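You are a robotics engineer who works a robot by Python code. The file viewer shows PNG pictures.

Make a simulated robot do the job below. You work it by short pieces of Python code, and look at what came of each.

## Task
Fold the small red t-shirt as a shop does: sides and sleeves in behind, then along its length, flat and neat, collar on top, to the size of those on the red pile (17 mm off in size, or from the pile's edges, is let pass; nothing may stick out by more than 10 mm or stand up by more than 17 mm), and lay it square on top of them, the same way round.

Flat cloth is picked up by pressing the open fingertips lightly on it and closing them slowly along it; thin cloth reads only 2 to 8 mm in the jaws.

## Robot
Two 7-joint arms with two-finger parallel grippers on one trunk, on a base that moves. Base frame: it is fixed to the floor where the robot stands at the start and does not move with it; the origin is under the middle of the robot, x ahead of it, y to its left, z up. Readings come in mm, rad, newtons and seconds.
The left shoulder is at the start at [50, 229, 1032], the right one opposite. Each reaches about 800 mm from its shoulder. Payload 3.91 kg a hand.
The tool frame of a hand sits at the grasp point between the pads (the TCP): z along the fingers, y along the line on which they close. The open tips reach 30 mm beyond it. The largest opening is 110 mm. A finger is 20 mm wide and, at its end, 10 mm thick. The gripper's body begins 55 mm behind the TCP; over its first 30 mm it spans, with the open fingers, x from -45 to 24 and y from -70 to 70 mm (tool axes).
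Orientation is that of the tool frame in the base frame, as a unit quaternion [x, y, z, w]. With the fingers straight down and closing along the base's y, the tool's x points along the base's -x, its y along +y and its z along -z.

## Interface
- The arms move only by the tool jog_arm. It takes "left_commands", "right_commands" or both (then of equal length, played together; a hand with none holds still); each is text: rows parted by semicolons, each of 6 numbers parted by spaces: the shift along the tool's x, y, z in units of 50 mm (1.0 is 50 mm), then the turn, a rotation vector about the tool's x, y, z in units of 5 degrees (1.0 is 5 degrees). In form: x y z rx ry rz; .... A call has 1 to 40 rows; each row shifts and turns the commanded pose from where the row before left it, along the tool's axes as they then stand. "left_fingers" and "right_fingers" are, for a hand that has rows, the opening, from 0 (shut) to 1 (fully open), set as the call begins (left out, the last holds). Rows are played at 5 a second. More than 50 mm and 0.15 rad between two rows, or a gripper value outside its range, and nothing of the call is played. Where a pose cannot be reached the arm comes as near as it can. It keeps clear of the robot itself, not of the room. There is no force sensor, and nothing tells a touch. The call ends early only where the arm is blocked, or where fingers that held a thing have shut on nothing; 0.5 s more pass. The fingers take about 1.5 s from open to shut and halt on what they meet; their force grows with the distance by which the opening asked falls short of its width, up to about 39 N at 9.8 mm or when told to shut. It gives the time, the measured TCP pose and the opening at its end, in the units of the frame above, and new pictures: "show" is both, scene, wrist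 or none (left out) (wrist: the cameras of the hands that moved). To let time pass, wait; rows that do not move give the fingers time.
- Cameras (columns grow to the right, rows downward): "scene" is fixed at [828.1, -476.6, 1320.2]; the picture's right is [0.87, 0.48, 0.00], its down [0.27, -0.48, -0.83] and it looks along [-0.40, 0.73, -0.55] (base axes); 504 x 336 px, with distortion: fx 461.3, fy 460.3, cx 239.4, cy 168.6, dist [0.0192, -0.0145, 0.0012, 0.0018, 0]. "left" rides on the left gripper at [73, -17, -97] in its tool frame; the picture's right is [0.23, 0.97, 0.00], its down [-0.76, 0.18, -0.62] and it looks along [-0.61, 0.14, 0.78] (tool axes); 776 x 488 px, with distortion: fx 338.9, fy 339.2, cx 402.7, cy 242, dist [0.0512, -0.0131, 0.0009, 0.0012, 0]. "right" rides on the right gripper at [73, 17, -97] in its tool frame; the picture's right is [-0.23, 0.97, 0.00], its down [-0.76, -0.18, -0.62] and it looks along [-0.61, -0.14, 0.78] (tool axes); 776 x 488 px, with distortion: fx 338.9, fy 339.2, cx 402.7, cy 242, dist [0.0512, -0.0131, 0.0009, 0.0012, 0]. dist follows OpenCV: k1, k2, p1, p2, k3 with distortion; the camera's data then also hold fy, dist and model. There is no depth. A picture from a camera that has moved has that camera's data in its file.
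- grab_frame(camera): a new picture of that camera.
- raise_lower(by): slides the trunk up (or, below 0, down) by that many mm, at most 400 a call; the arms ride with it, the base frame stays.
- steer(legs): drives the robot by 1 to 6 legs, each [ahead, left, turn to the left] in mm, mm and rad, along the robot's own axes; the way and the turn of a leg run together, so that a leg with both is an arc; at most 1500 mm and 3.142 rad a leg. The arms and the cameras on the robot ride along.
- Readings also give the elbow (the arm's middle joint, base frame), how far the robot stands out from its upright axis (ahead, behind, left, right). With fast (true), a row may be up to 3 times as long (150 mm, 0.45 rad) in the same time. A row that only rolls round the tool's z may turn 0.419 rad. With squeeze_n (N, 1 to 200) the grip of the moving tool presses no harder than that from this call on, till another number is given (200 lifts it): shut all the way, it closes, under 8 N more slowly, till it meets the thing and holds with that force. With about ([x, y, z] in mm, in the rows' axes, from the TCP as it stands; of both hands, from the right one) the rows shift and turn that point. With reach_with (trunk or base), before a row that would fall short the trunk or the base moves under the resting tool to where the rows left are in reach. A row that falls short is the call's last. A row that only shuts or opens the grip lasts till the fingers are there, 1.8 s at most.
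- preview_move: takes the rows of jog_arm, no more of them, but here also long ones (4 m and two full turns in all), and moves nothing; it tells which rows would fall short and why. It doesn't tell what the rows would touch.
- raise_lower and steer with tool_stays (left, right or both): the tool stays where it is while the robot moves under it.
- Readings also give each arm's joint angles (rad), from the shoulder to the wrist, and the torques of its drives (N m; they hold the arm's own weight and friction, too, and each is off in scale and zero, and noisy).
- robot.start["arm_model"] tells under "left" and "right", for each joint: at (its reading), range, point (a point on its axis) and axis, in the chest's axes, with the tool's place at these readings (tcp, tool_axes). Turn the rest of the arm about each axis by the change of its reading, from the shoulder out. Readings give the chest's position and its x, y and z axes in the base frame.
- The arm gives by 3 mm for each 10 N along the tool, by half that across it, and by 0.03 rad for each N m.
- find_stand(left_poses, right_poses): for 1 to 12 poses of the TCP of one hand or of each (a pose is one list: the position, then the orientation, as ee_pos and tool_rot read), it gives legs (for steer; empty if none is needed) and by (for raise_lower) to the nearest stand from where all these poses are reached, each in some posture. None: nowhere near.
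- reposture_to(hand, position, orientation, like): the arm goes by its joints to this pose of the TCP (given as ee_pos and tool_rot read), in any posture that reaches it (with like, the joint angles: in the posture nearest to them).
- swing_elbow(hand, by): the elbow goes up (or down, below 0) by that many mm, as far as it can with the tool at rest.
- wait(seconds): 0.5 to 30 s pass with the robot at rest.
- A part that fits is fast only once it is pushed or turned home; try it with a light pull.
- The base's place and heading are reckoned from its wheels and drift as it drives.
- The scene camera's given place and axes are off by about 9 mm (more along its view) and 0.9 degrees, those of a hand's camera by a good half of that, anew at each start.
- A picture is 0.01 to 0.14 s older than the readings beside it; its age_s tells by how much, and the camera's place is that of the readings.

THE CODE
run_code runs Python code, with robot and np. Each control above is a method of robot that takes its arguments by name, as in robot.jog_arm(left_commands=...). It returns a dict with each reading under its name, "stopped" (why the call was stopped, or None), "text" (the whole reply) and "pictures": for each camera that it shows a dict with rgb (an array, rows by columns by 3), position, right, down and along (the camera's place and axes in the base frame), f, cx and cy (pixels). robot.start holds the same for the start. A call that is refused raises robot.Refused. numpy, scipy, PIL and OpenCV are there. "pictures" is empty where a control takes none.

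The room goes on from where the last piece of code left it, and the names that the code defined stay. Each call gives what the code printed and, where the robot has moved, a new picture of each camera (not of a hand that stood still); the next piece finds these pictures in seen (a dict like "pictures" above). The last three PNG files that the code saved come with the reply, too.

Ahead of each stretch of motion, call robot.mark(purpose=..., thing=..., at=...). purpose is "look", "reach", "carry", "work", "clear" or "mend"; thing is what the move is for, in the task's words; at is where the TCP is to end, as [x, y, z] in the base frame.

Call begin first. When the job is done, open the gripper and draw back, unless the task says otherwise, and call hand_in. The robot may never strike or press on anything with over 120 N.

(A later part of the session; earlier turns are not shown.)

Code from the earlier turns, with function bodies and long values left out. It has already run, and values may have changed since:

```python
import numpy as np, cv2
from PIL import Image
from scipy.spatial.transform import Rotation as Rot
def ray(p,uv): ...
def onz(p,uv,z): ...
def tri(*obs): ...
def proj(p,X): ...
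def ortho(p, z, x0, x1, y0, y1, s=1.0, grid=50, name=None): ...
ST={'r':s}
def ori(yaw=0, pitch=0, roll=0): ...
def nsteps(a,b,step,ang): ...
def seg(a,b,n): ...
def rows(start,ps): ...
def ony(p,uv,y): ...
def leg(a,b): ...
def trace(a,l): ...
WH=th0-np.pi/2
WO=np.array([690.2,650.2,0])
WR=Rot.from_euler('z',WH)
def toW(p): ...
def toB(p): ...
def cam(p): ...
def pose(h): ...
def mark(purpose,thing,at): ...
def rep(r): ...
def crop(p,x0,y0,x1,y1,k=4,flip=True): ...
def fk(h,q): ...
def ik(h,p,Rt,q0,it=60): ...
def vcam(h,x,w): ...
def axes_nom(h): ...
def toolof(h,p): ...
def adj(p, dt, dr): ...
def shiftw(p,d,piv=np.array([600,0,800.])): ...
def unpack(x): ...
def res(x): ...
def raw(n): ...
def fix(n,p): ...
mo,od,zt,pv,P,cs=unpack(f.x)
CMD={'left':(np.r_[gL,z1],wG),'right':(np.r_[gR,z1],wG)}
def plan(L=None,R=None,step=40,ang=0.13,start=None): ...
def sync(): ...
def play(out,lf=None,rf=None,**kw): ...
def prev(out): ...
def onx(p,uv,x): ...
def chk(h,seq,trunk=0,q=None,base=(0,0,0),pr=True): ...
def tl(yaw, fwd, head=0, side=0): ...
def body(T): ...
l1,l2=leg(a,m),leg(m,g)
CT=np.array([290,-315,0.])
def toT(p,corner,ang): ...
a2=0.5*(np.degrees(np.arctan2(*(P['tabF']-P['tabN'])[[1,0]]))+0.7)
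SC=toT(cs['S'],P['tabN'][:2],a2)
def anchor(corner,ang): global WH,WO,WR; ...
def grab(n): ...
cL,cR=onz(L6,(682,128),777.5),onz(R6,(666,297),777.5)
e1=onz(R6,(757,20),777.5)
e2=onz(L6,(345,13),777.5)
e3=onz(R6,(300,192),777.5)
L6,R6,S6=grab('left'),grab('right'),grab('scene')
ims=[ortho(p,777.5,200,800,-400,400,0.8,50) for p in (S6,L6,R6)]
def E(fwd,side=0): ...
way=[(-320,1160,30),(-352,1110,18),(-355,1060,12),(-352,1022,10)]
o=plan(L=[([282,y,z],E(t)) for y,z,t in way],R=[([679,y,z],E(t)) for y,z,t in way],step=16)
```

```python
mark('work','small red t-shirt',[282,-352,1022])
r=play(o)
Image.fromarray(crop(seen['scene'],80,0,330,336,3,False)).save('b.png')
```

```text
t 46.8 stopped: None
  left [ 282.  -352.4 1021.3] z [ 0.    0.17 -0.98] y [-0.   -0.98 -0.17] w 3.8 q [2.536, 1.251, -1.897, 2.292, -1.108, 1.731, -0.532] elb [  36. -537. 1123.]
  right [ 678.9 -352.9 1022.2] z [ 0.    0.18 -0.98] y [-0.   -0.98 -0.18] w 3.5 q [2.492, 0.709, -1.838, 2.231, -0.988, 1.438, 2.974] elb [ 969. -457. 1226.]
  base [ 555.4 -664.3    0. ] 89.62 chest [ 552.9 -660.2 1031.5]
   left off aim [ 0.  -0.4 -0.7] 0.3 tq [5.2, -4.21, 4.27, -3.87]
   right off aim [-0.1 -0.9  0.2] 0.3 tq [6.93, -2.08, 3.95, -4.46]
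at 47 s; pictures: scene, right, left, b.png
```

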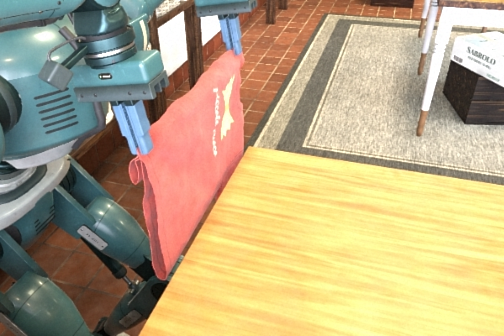

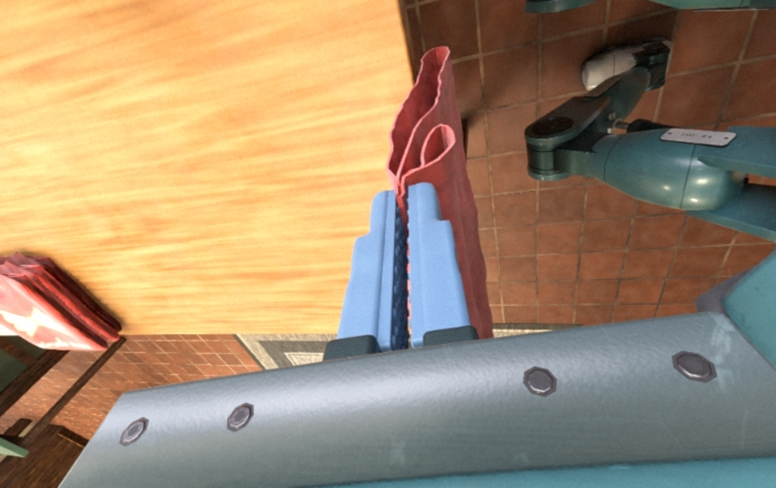

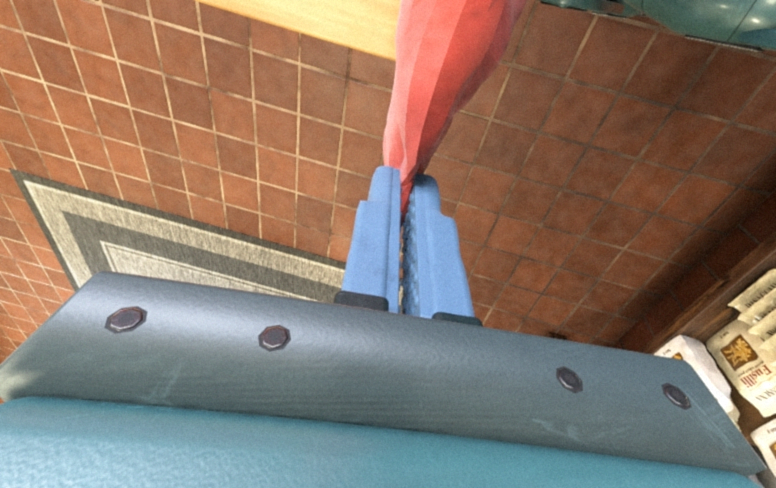

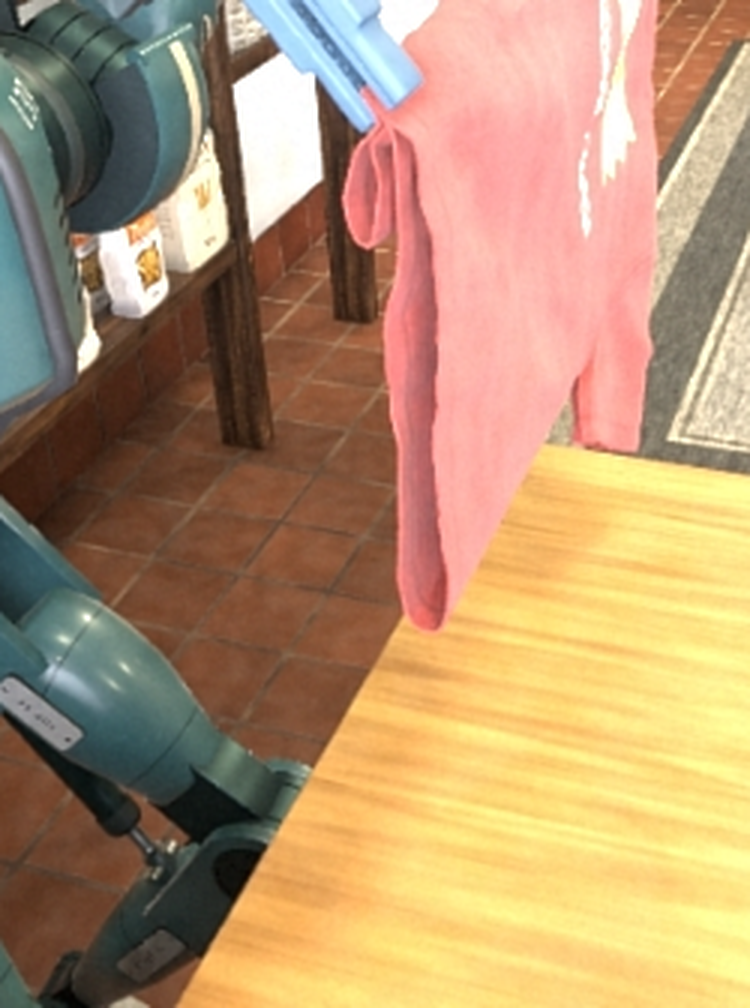

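```python
mark('work','small red t-shirt',[295,-220,1022])
r=rep(robot.steer(legs=[[132,-12,0.005]]));sync()
S7=grab('scene');Image.fromarray(crop(S7,130,20,380,300,4,False)).save('b.png')
```

```text
t 48.5 stopped: None
  left [ 292.8 -217.8 1021.5] z [ 0.    0.18 -0.98] y [-0.   -0.98 -0.18] w 3.8 q [2.536, 1.251, -1.895, 2.292, -1.108, 1.733, -0.532] elb [  48. -403. 1123.]
  right [ 690.6 -215.7 1021.6] z [-0.    0.17 -0.98] y [ 0.   -0.98 -0.17] w 3.5 q [2.489, 0.716, -1.84, 2.229, -0.986, 1.438, 2.969] elb [ 983. -320. 1224.]
  base [ 565.9 -523.3    0. ] 90.08 chest [ 564.9 -524.3 1031.6]
at 49 s; pictures: scene, right, left, b.png
```

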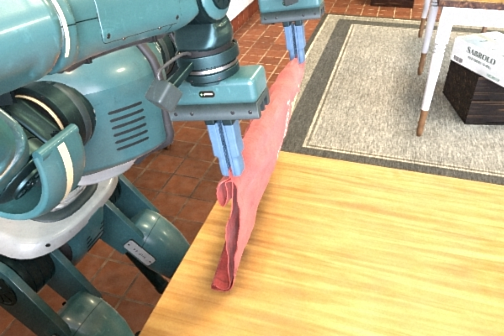

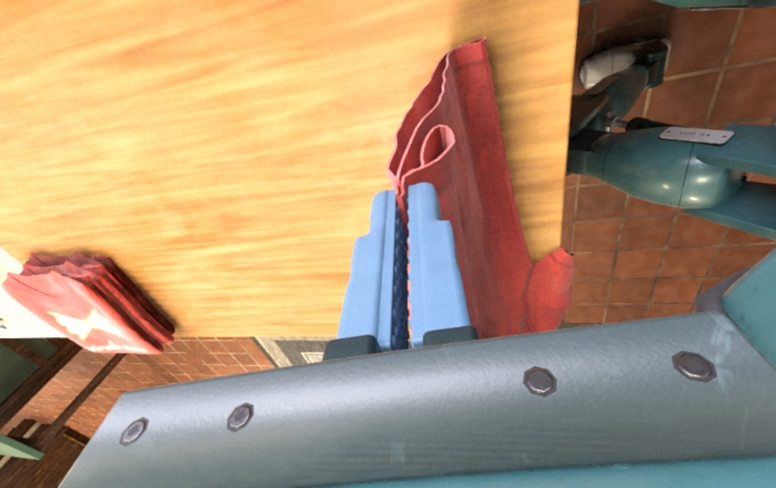

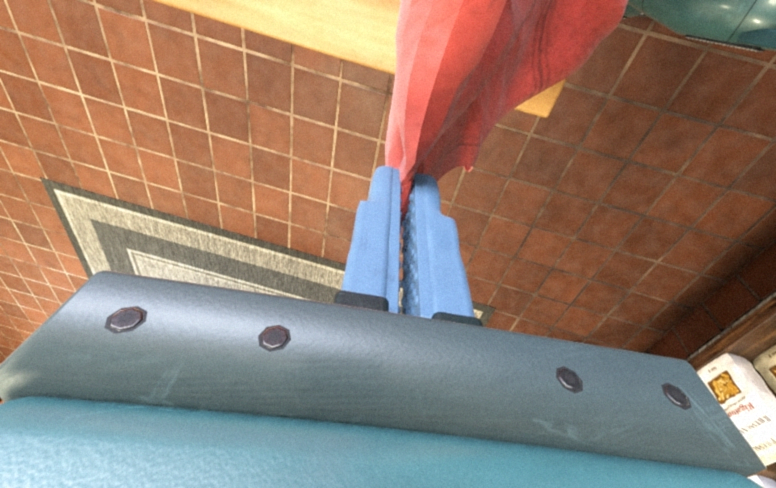

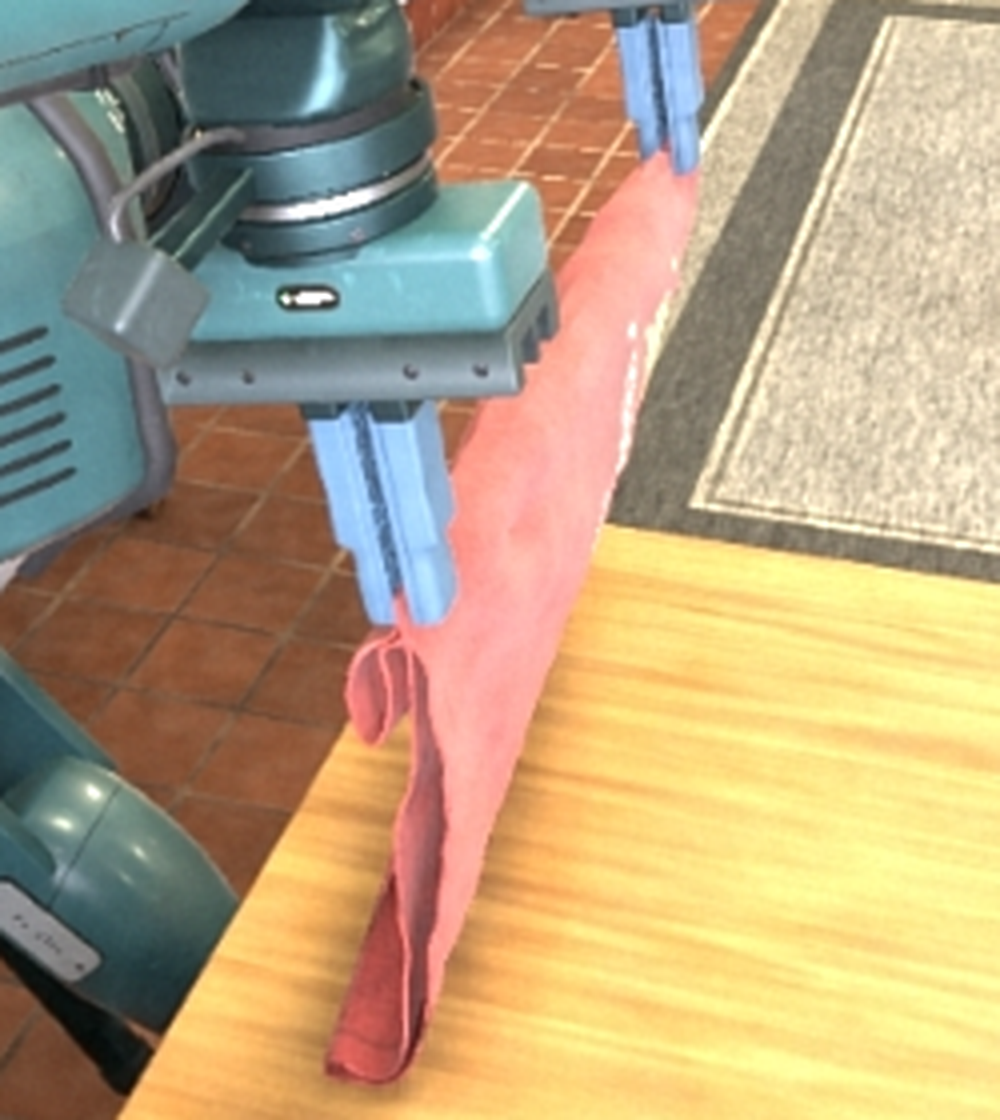

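```python
L7,R7=grab('left'),grab('right')
c=onz(L7,(548.5,117),777.5);print(c,onz(L7,(165,2),777.5),onz(R7,(579,2),777.5),onz(R7,(562,240),777.5),onz(R7,(200,337),777.5))
way=[(-120,945,4),(-25,880,-6),(30,845,-12)]
o=plan(L=[([295,y,z],E(t)) for y,z,t in way],R=[([692.5,y,z],E(t)) for y,z,t in way],step=[16,16,12]);print(len(o['left']));prev(o)
```

```text
[ 288.55 -313.83  777.5 ] [287.94  47.92 777.5 ] [ 715.17 -311.95  777.5 ] [ 484.17 -313.95  777.5 ] [288.14 355.05 777.5 ]
22
every row is in reach
at 50 s; pictures: scene
```

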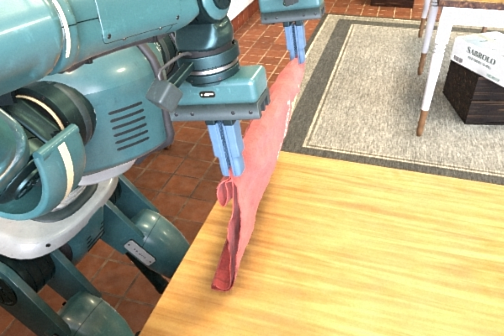

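```python
mark('work','small red t-shirt',[295,30,845])
r=play(o)
L8,R8,S8=grab('left'),grab('right'),grab('scene')
ims=[ortho(p,783,200,750,-350,150,1.3,50) for p in (S8,L8,R8)]
Image.fromarray(np.hstack(ims)).save('a.png');Image.fromarray(crop(S8,150,100,480,336,4,False)).save('b.png')
```

```text
t 54.9 stopped: None
  left [295.5  29.6 845.8] z [-0.   -0.2  -0.98] y [ 0.   -0.98  0.2 ] w 3.8 q [1.808, 0.553, -2.053, 1.077, -1.133, 1.552, -1.143] elb [ 189. -206. 1087.]
  right [692.7  29.3 845.7] z [ 0.   -0.2  -0.98] y [ 0.   -0.98  0.2 ] w 3.5 q [1.78, 0.274, -2.011, 1.026, -1.068, 1.522, 2.22] elb [ 860. -175. 1087.]
  base [ 565.9 -522.8    0. ] 90.08 chest [ 564.9 -524.3 1031.6]
   left off aim [ 0.5 -0.4  0.8] 0.2 tq [12.58, -0.91, 4.18, -3.07]
   right off aim [ 0.2 -0.7  0.7] 0.4 tq [15.84, 0.12, 4.66, -2.48]
at 55 s; pictures: scene, right, left, a.png, b.png
```

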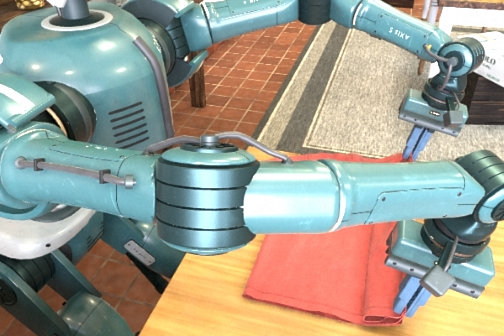

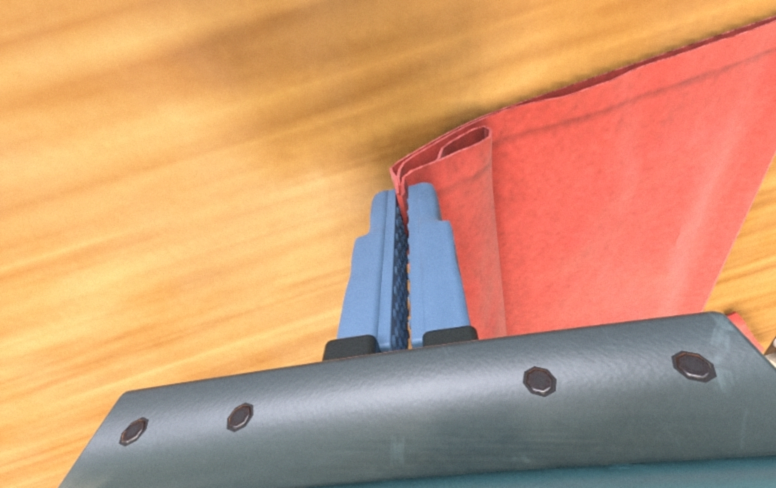

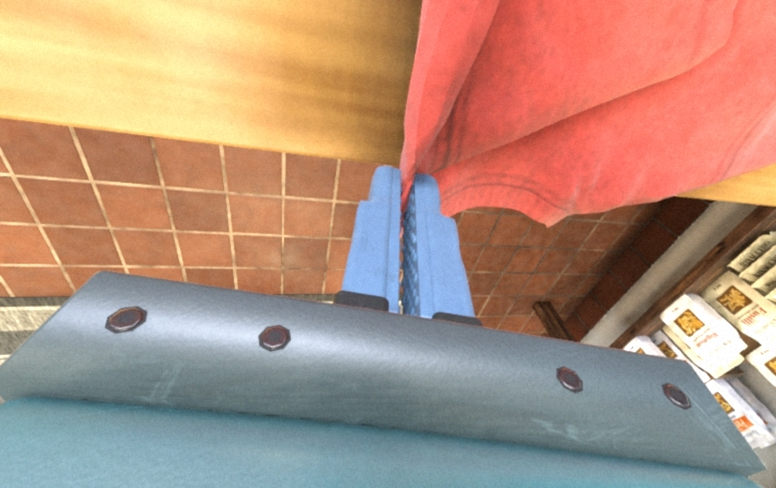

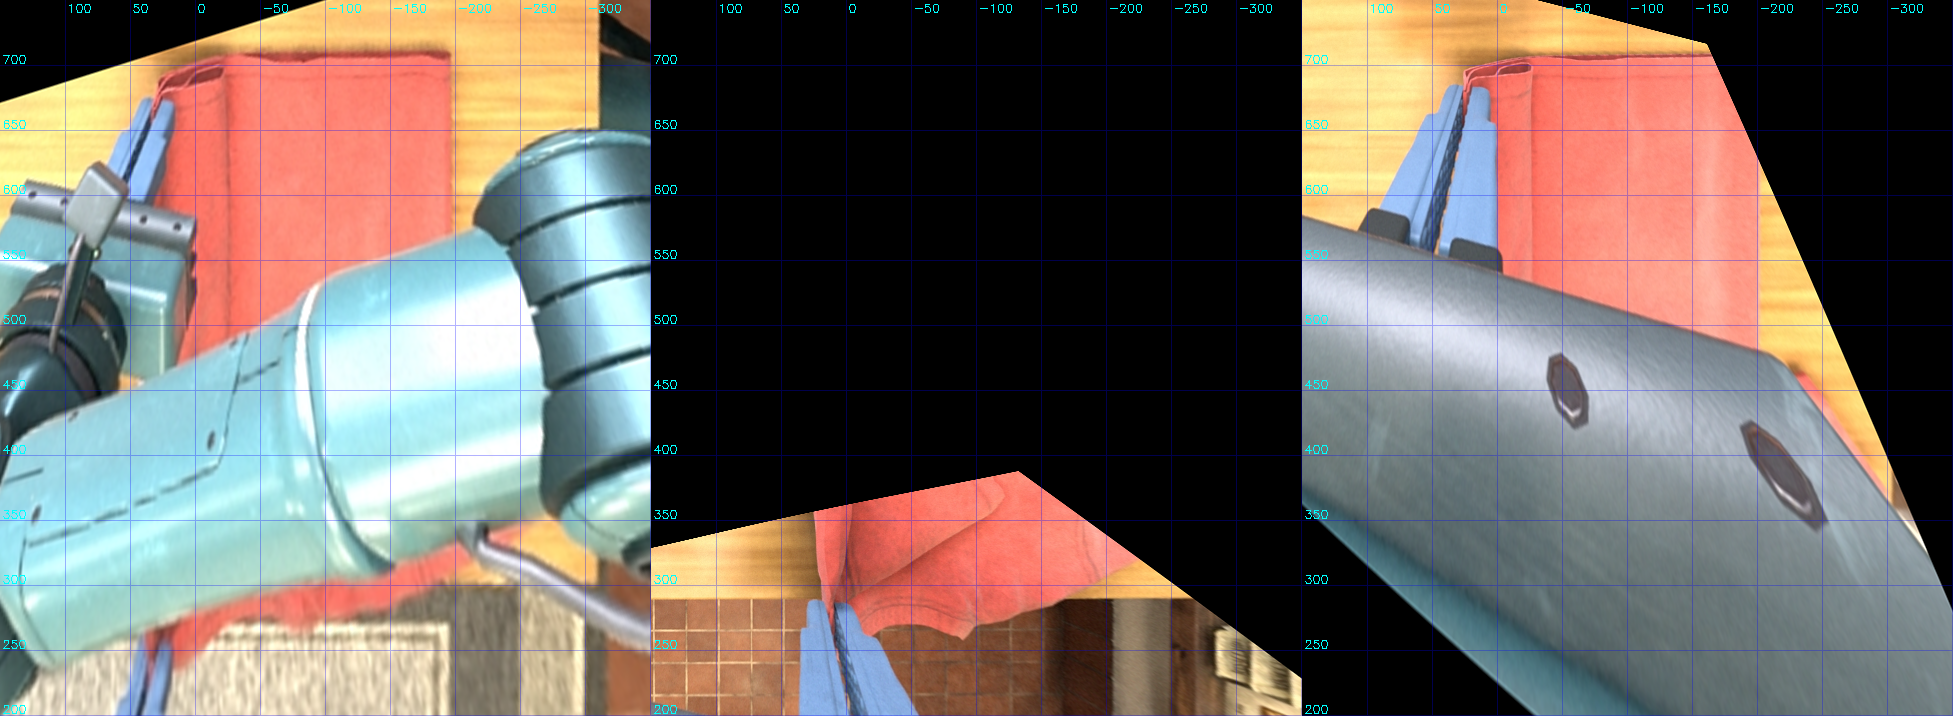

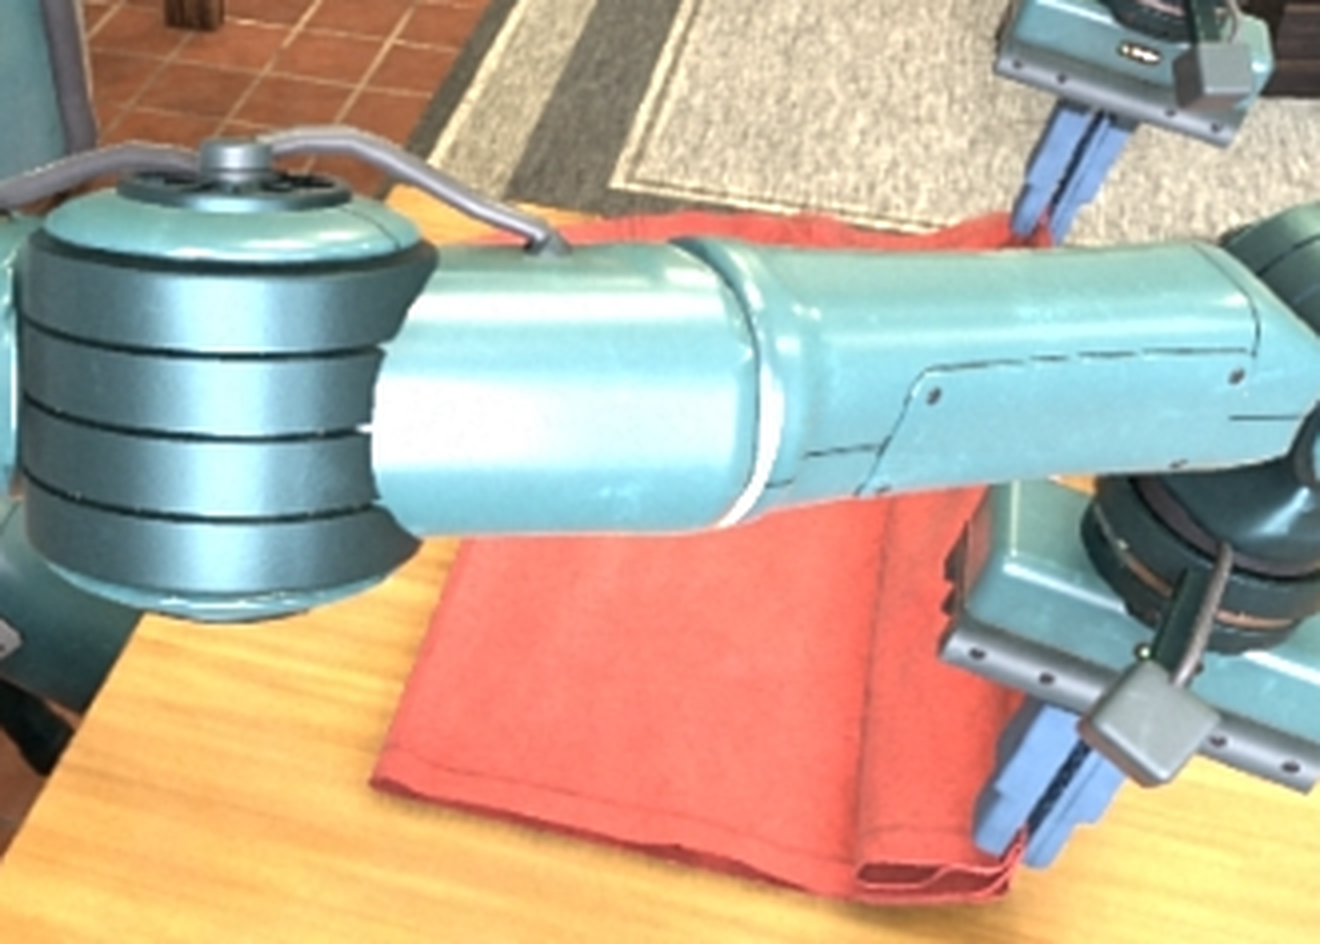

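```python
mark('work','small red t-shirt',[294,52,819])
r=play(plan(L=[([294,52,819],E(-15))],R=[([691.5,52,819],E(-15))],step=9))
mark('clear','small red t-shirt',[294,80,870])
way=[(58,819,-15),(64,821,-15),(74,840,-10),(70,880,0)]
r=play(plan(L=[([294,y,z],E(t)) for y,z,t in way],R=[([691.5,y,z],E(t)) for y,z,t in way],step=[3,3,10,20]),lf=0.25,rf=0.25)
```

```text
t 56.9 stopped: None
  left [294.4  52.4 819.5] z [ 0.   -0.26 -0.97] y [ 0.   -0.97  0.26] w 3.8 q [1.696, 0.428, -2.042, 0.799, -1.11, 1.606, -1.272] elb [ 224. -185. 1059.]
  right [692.   51.9 819.6] z [ 0.   -0.26 -0.97] y [ 0.   -0.97  0.26] w 3.5 q [1.674, 0.15, -2.011, 0.73, -1.054, 1.599, 2.077] elb [ 822. -165. 1055.]
  base [ 565.9 -522.8    0. ] 90.08 chest [ 564.8 -524.1 1031.6]
   left off aim [0.4 0.4 0.5] 0.2 tq [13.32, -0.29, 3.53, -3.15]
   right off aim [ 0.5 -0.1  0.6] 0.3 tq [16.43, 0.12, 3.7, -2.46]
t 59.8 stopped: None
  left [294.5  70.1 881. ] z [ 0.  0. -1.] y [-0. -1. -0.] w 27.8 q [1.862, 0.553, -2.023, 1.058, -1.21, 1.443, -1.147] elb [ 189. -210. 1102.]
  right [692.1  69.7 880.7] z [-0.  0. -1.] y [ 0. -1. -0.] w 27.6 q [1.862, 0.258, -2.04, 1.002, -1.117, 1.408, 2.21] elb [ 855. -179. 1110.]
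  base [ 565.9 -522.8    0. ] 90.08 chest [ 564.8 -524.1 1031.4]
   left off aim [0.5 0.1 1. ] 0.2 tq [12.52, -1.04, 4.38, -3.28]
   right off aim [ 0.6 -0.3  0.7] 0.2 tq [15.61, -0.11, 4.75, -3.49]
at 60 s; pictures: scene, right, left
```

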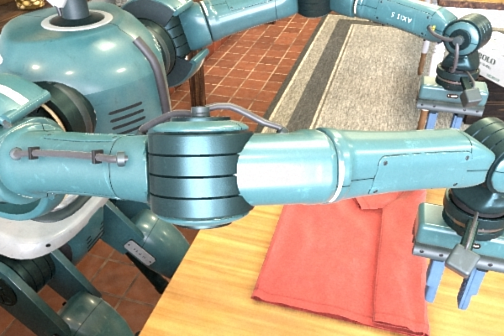

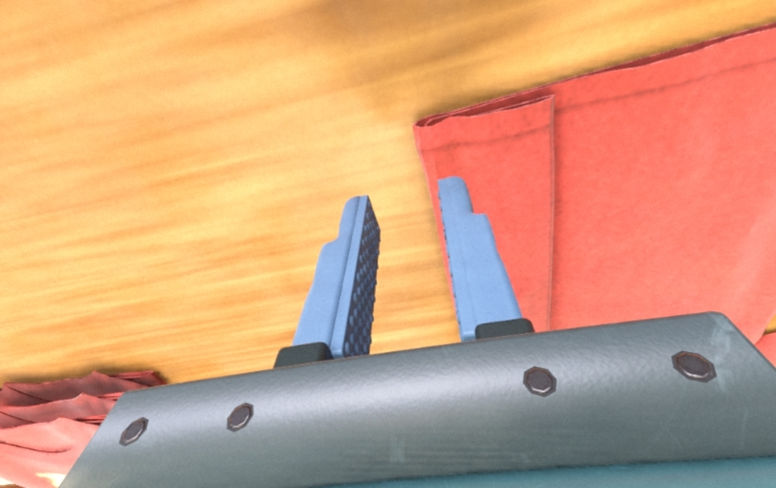

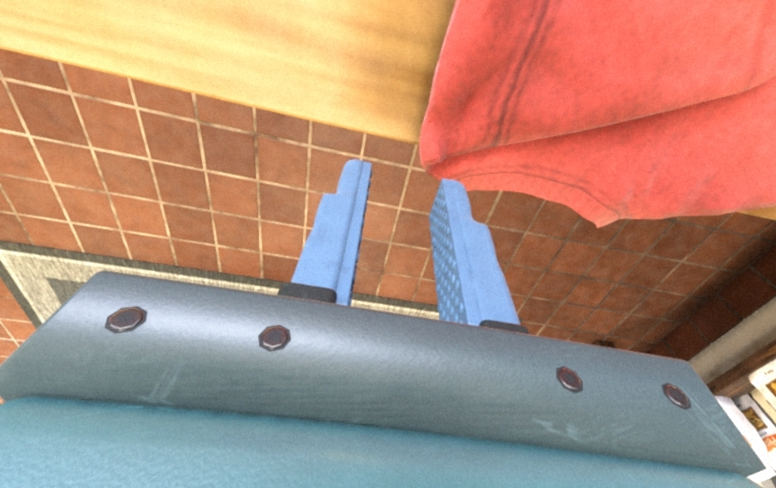

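```python
mark('reach','small red t-shirt',[410,-150,1000])
o=plan(L=[([330,10,950],E(0)),([410,-150,1000],E(0))],R=[([694,10,950],E(0)),([696,-110,1020],E(0))],step=36)
r=play(o,lf=0.36,rf=0.36)
L9,R9,S9=grab('left'),grab('right'),grab('scene')
ims=[ortho(p,783,230,740,-330,100,1.8,50) for p in (L9,R9)]
Image.fromarray(np.hstack(ims)).save('a.png');ortho(S9,783,230,740,-330,100,1.8,50,'b.png');
```

```text
t 62.1 stopped: None
  left [ 410.2 -149.8  999.9] z [ 0.    0.01 -1.  ] y [ 0.   -1.   -0.01] w 39.8 q [2.328, 0.726, -1.932, 1.984, -1.005, 1.517, -0.429] elb [ 144. -291. 1195.]
  right [ 696.5 -109.8 1020.7] z [-0.    0.01 -1.  ] y [ 0.   -1.   -0.01] w 39.5 q [2.304, 0.595, -1.925, 1.777, -0.976, 1.545, 2.635] elb [ 952. -271. 1206.]
  base [ 565.9 -522.8    0. ] 90.08 chest [ 565.2 -523.8 1032. ]
   left off aim [ 0.2  0.2 -0.1] 0.3 tq [7.56, -2.15, 4.81, -3.75]
   right off aim [0.5 0.2 0.7] 0.4 tq [10.58, -1.87, 4.95, -4.33]
at 62 s; pictures: scene, right, left, a.png, b.png
```

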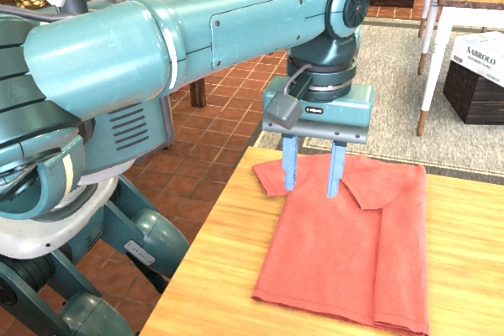

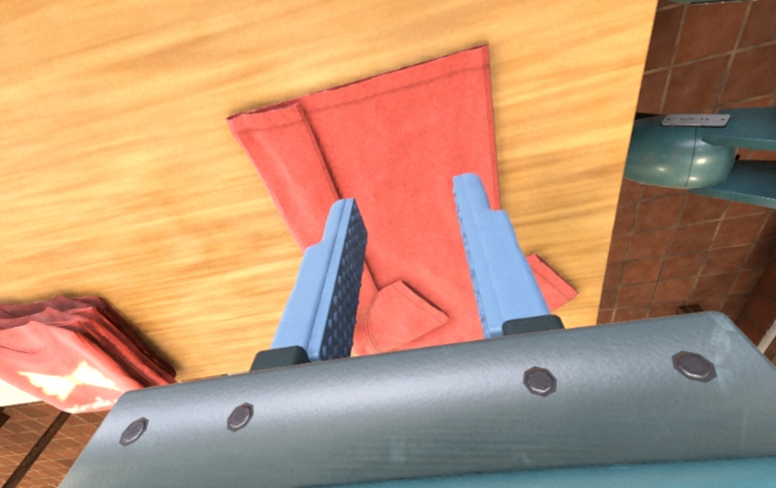

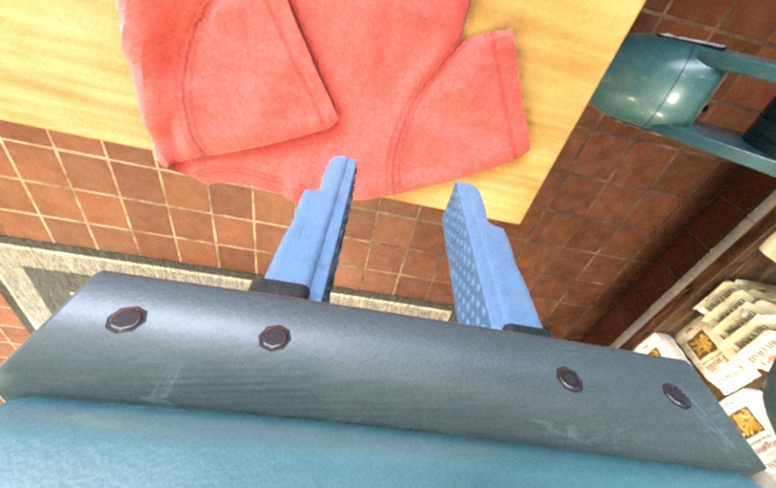

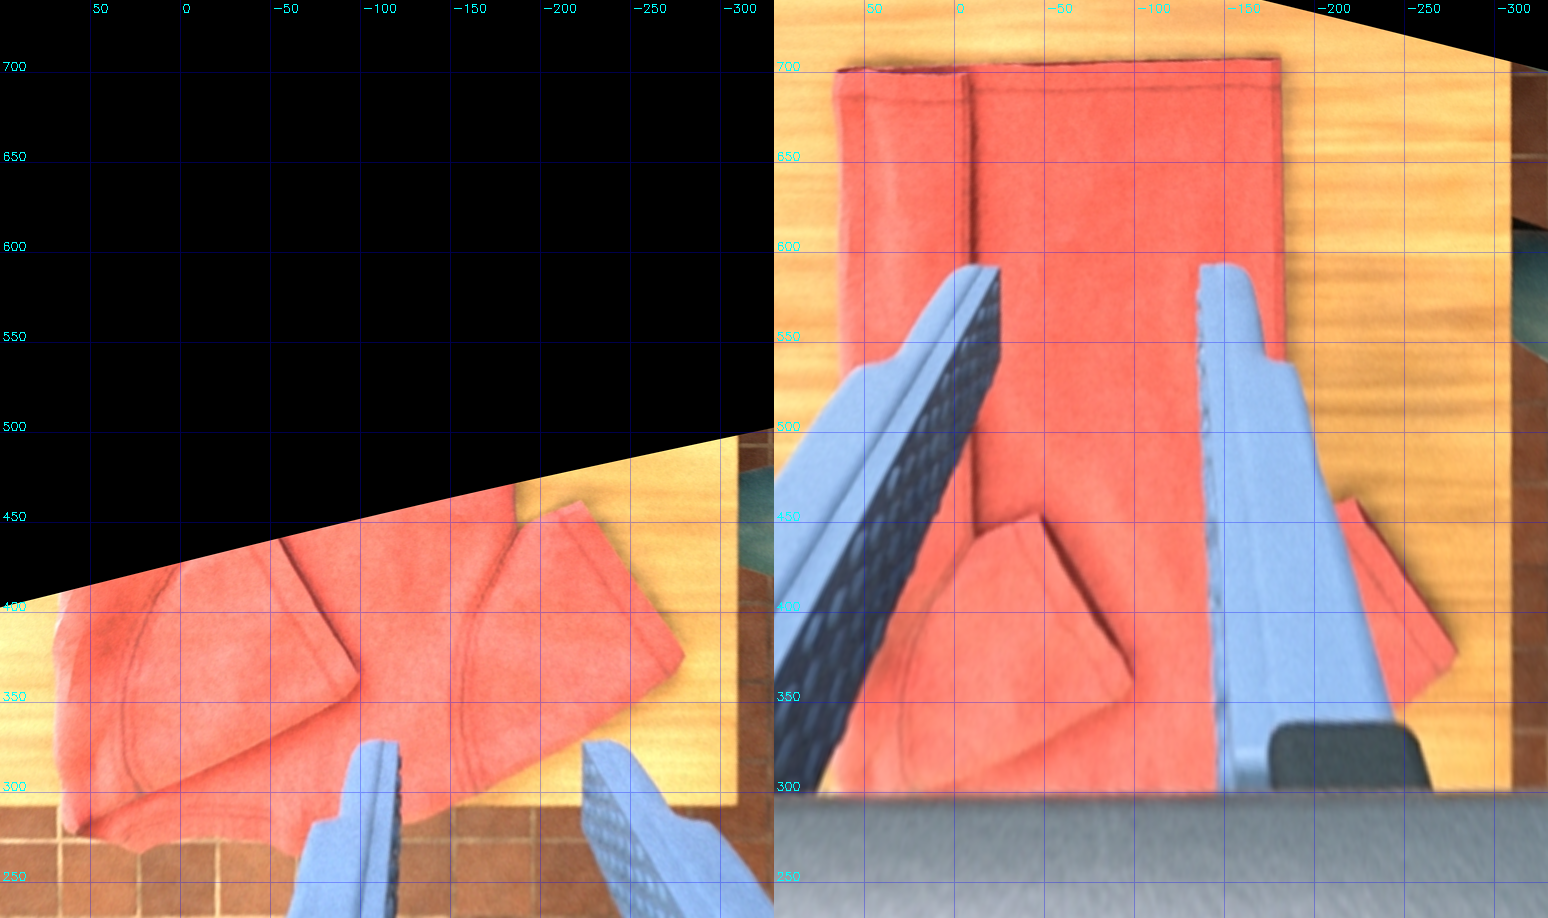

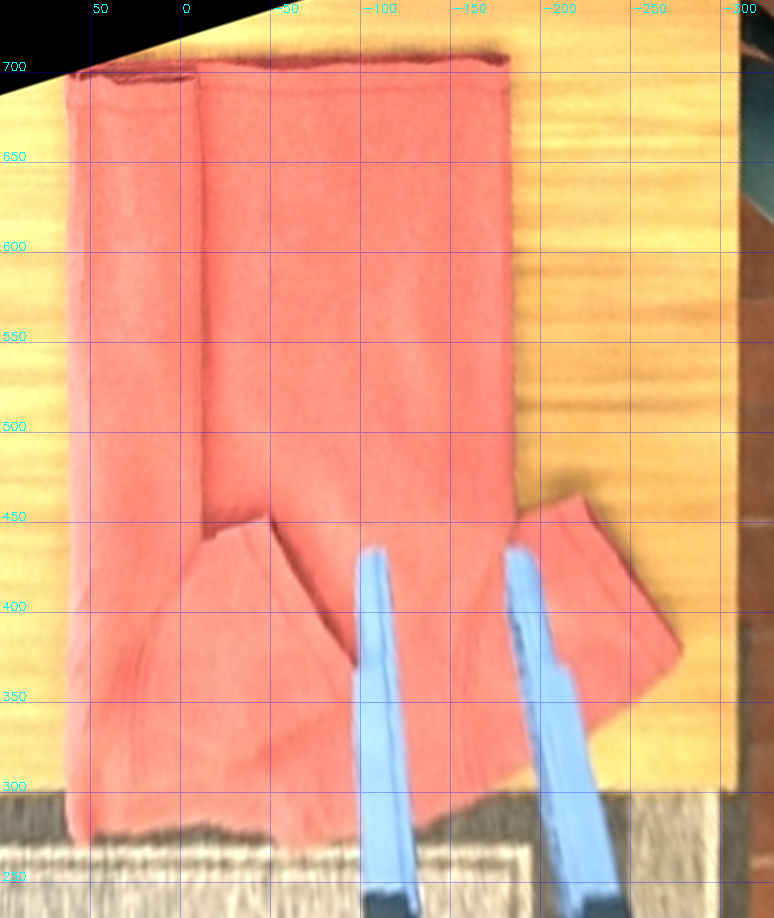

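```python
bL=np.array([392,-251.]);bR=np.array([694,-163.5])
o=plan(L=[([*bL,870],E(0)),([*bL,824],E(0))],R=[([*bR,870],E(0)),([*bR,824],E(0))],step=[35,23]);prev(o)
chk('left',o['left'][-1:],base=(565,-524,90.1));chk('right',o['right'][-1:],base=(565,-524,90.1))
mark('reach','small red t-shirt',[*bL,812])
r=play(o,lf=30/110,rf=29/110)
La,Ra=grab('left'),grab('right')
Image.fromarray(np.hstack([ortho(La,782,300,480,-320,-140,4,20),ortho(Ra,782,580,760,-240,-60,4,20)])).save('a.png')
```

```text
every row is in reach
left [ 392. -251.  824.] err 4.8 [ 1.75  0.94 -1.84  2.48 -1.61  1.42 -0.03] elb [ 246.  468. 1061.]
right [ 694. -164.  824.] err 0.0 [ 1.86  0.68 -1.96  2.15 -1.49  1.28  2.97] elb [ 293. -411. 1097.]
t 63.9 stopped: None
  left [ 392.6 -251.3  824.1] z [ 0. -0. -1.] y [-0. -1.  0.] w 29.8 q [2.101, 0.834, -2.208, 2.499, -1.534, 1.159, -0.028] elb [ 117. -278. 1133.]
  right [ 693.9 -163.   824.8] z [-0.  0. -1.] y [ 0. -1. -0.] w 29.5 q [2.053, 0.606, -2.169, 2.147, -1.386, 1.107, 2.948] elb [ 957. -234. 1144.]
  base [ 565.9 -522.8    0. ] 90.08 chest [ 565.3 -524.1 1031.9]
   left off aim [ 0.6 -0.3  0.1] 0.2 tq [6.88, -1.62, 4.06, -1.79]
   right off aim [-0.1  0.5  0.8] 0.3 tq [9.91, -1.47, 5.07, -1.8]
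at 64 s; pictures: scene, right, left, a.png
```

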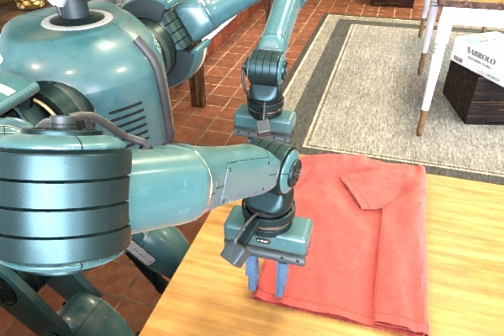

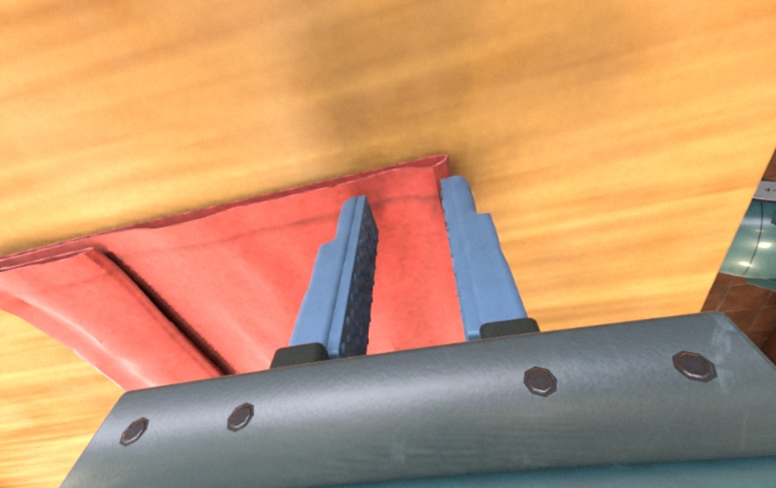

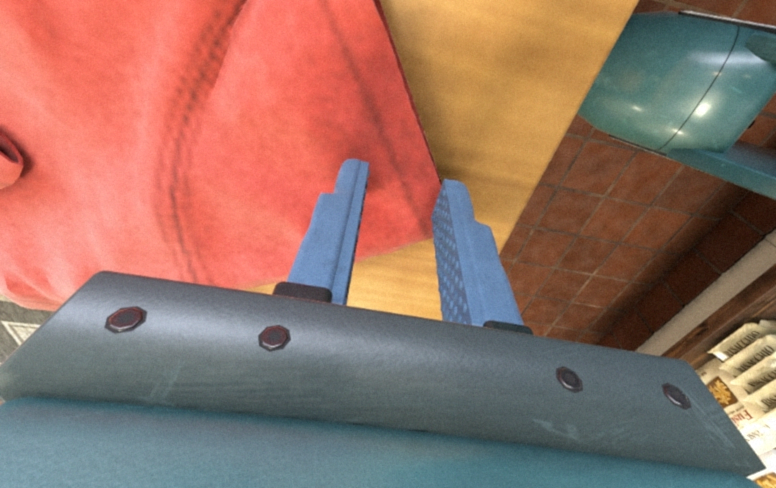

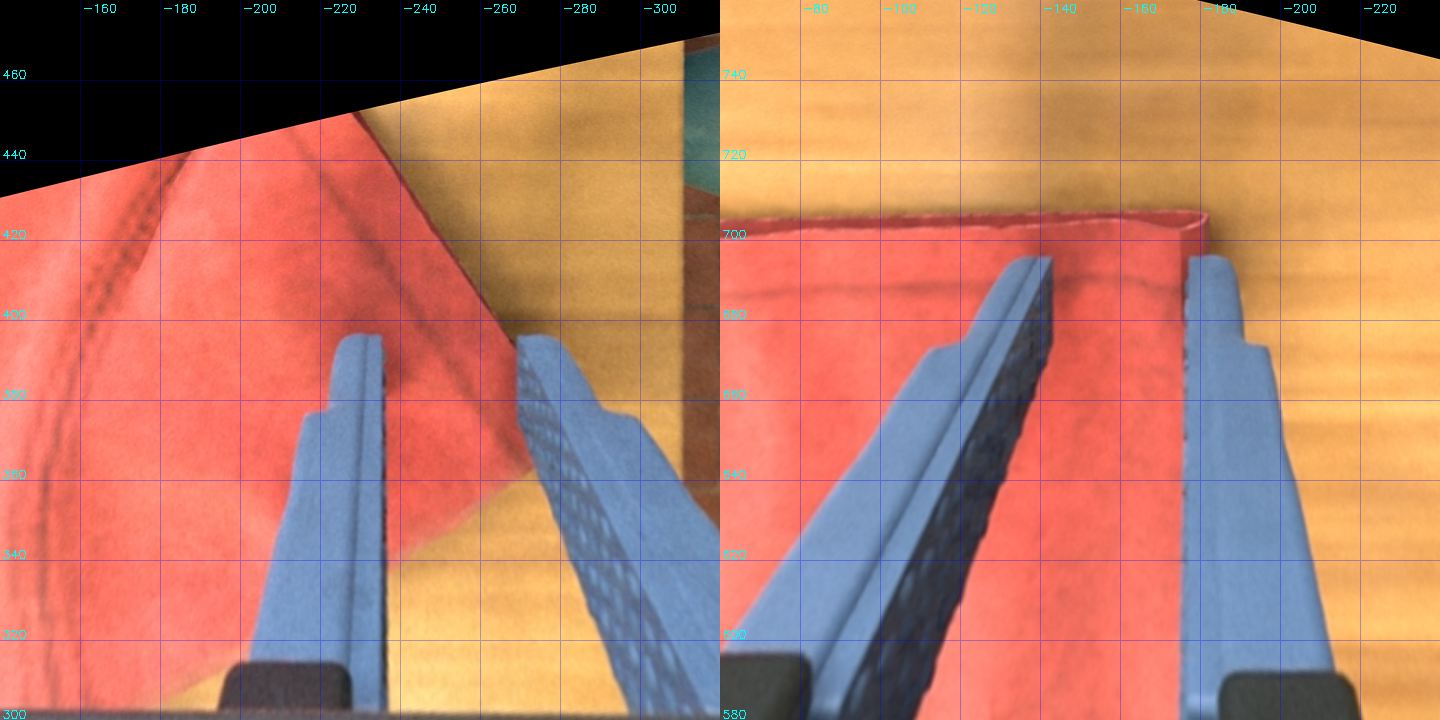

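```python
r=play(plan(L=[([*bL,810.5],E(0))],R=[([*bR,809],E(0))],step=6))
```

```text
t 64.8 stopped: None
  left [ 392.9 -250.5  813.4] z [ 0.  0. -1.] y [-0. -1. -0.] w 29.8 q [2.021, 0.848, -2.173, 2.494, -1.592, 1.183, -0.012] elb [ 114. -273. 1116.]
  right [ 694.4 -163.3  812.2] z [-0.01  0.01 -1.  ] y [ 0.   -1.   -0.01] w 29.5 q [2.026, 0.597, -2.185, 2.145, -1.422, 1.084, 2.964] elb [ 955. -230. 1138.]
  base [ 565.9 -522.8    0. ] 90.08 chest [ 565.  -524.8 1031.4]
   left off aim [0.9 0.5 2.9] 0.2 tq [5.79, -1.52, 3.09, -1.59]
   right off aim [0.4 0.2 3.2] 0.5 tq [9.33, -1.51, 4.0, -1.22]
at 65 s; pictures: scene, right, left
```

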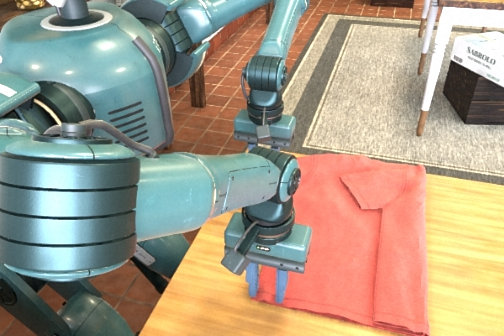

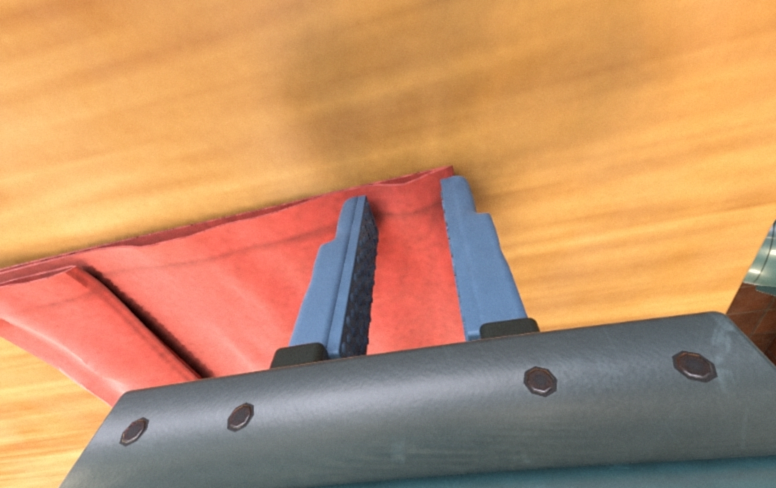

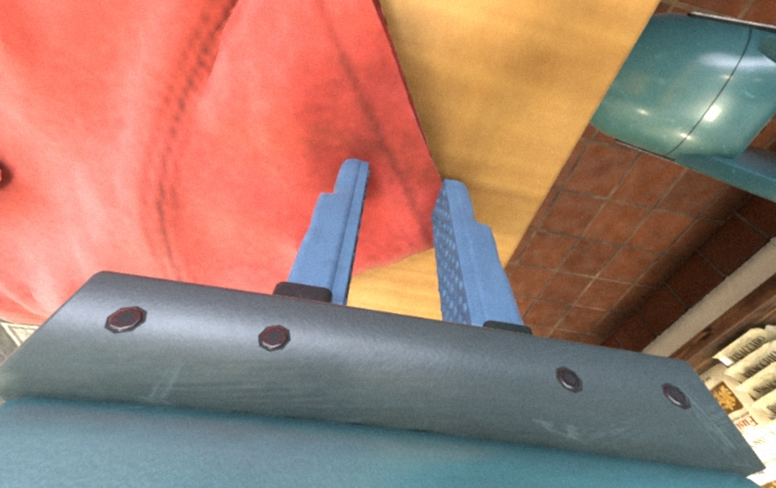

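```python
r=play(plan(L=[([bL[0],bL[1]+10,810.5],E(0))],R=[([bR[0],bR[1]+10,809],E(0))],step=1.7),lf=0,rf=0,squeeze_n=7)
Lb,Rb,Sb=grab('left'),grab('right'),grab('scene')
Image.fromarray(np.hstack([crop(Rb,345,140,465,260,6),crop(Lb,345,120,465,240,6)])).save('a.png');ortho(Sb,783,230,740,-330,100,1.8,50,'b.png');
```

```text
t 66.5 stopped: None
  left [ 392.6 -240.6  813.4] z [ 0.  0. -1.] y [-0. -1. -0.] w 6.4 q [2.018, 0.845, -2.168, 2.461, -1.58, 1.187, -0.042] elb [ 115. -273. 1115.]
  right [ 693.6 -153.1  812.1] z [ 0.  0. -1.] y [-0. -1. -0.] w 4.4 q [2.018, 0.586, -2.18, 2.105, -1.408, 1.094, 2.939] elb [ 952. -228. 1136.]
  base [ 565.9 -522.8    0. ] 90.08 chest [ 565.1 -524.7 1031.2]
   left off aim [0.6 0.4 2.9] 0.3 tq [5.89, -1.89, 3.1, -1.77]
   right off aim [-0.4  0.4  3.1] 0.3 tq [8.49, -1.87, 4.01, -1.34]
at 67 s; pictures: scene, right, left, a.png, b.png
```

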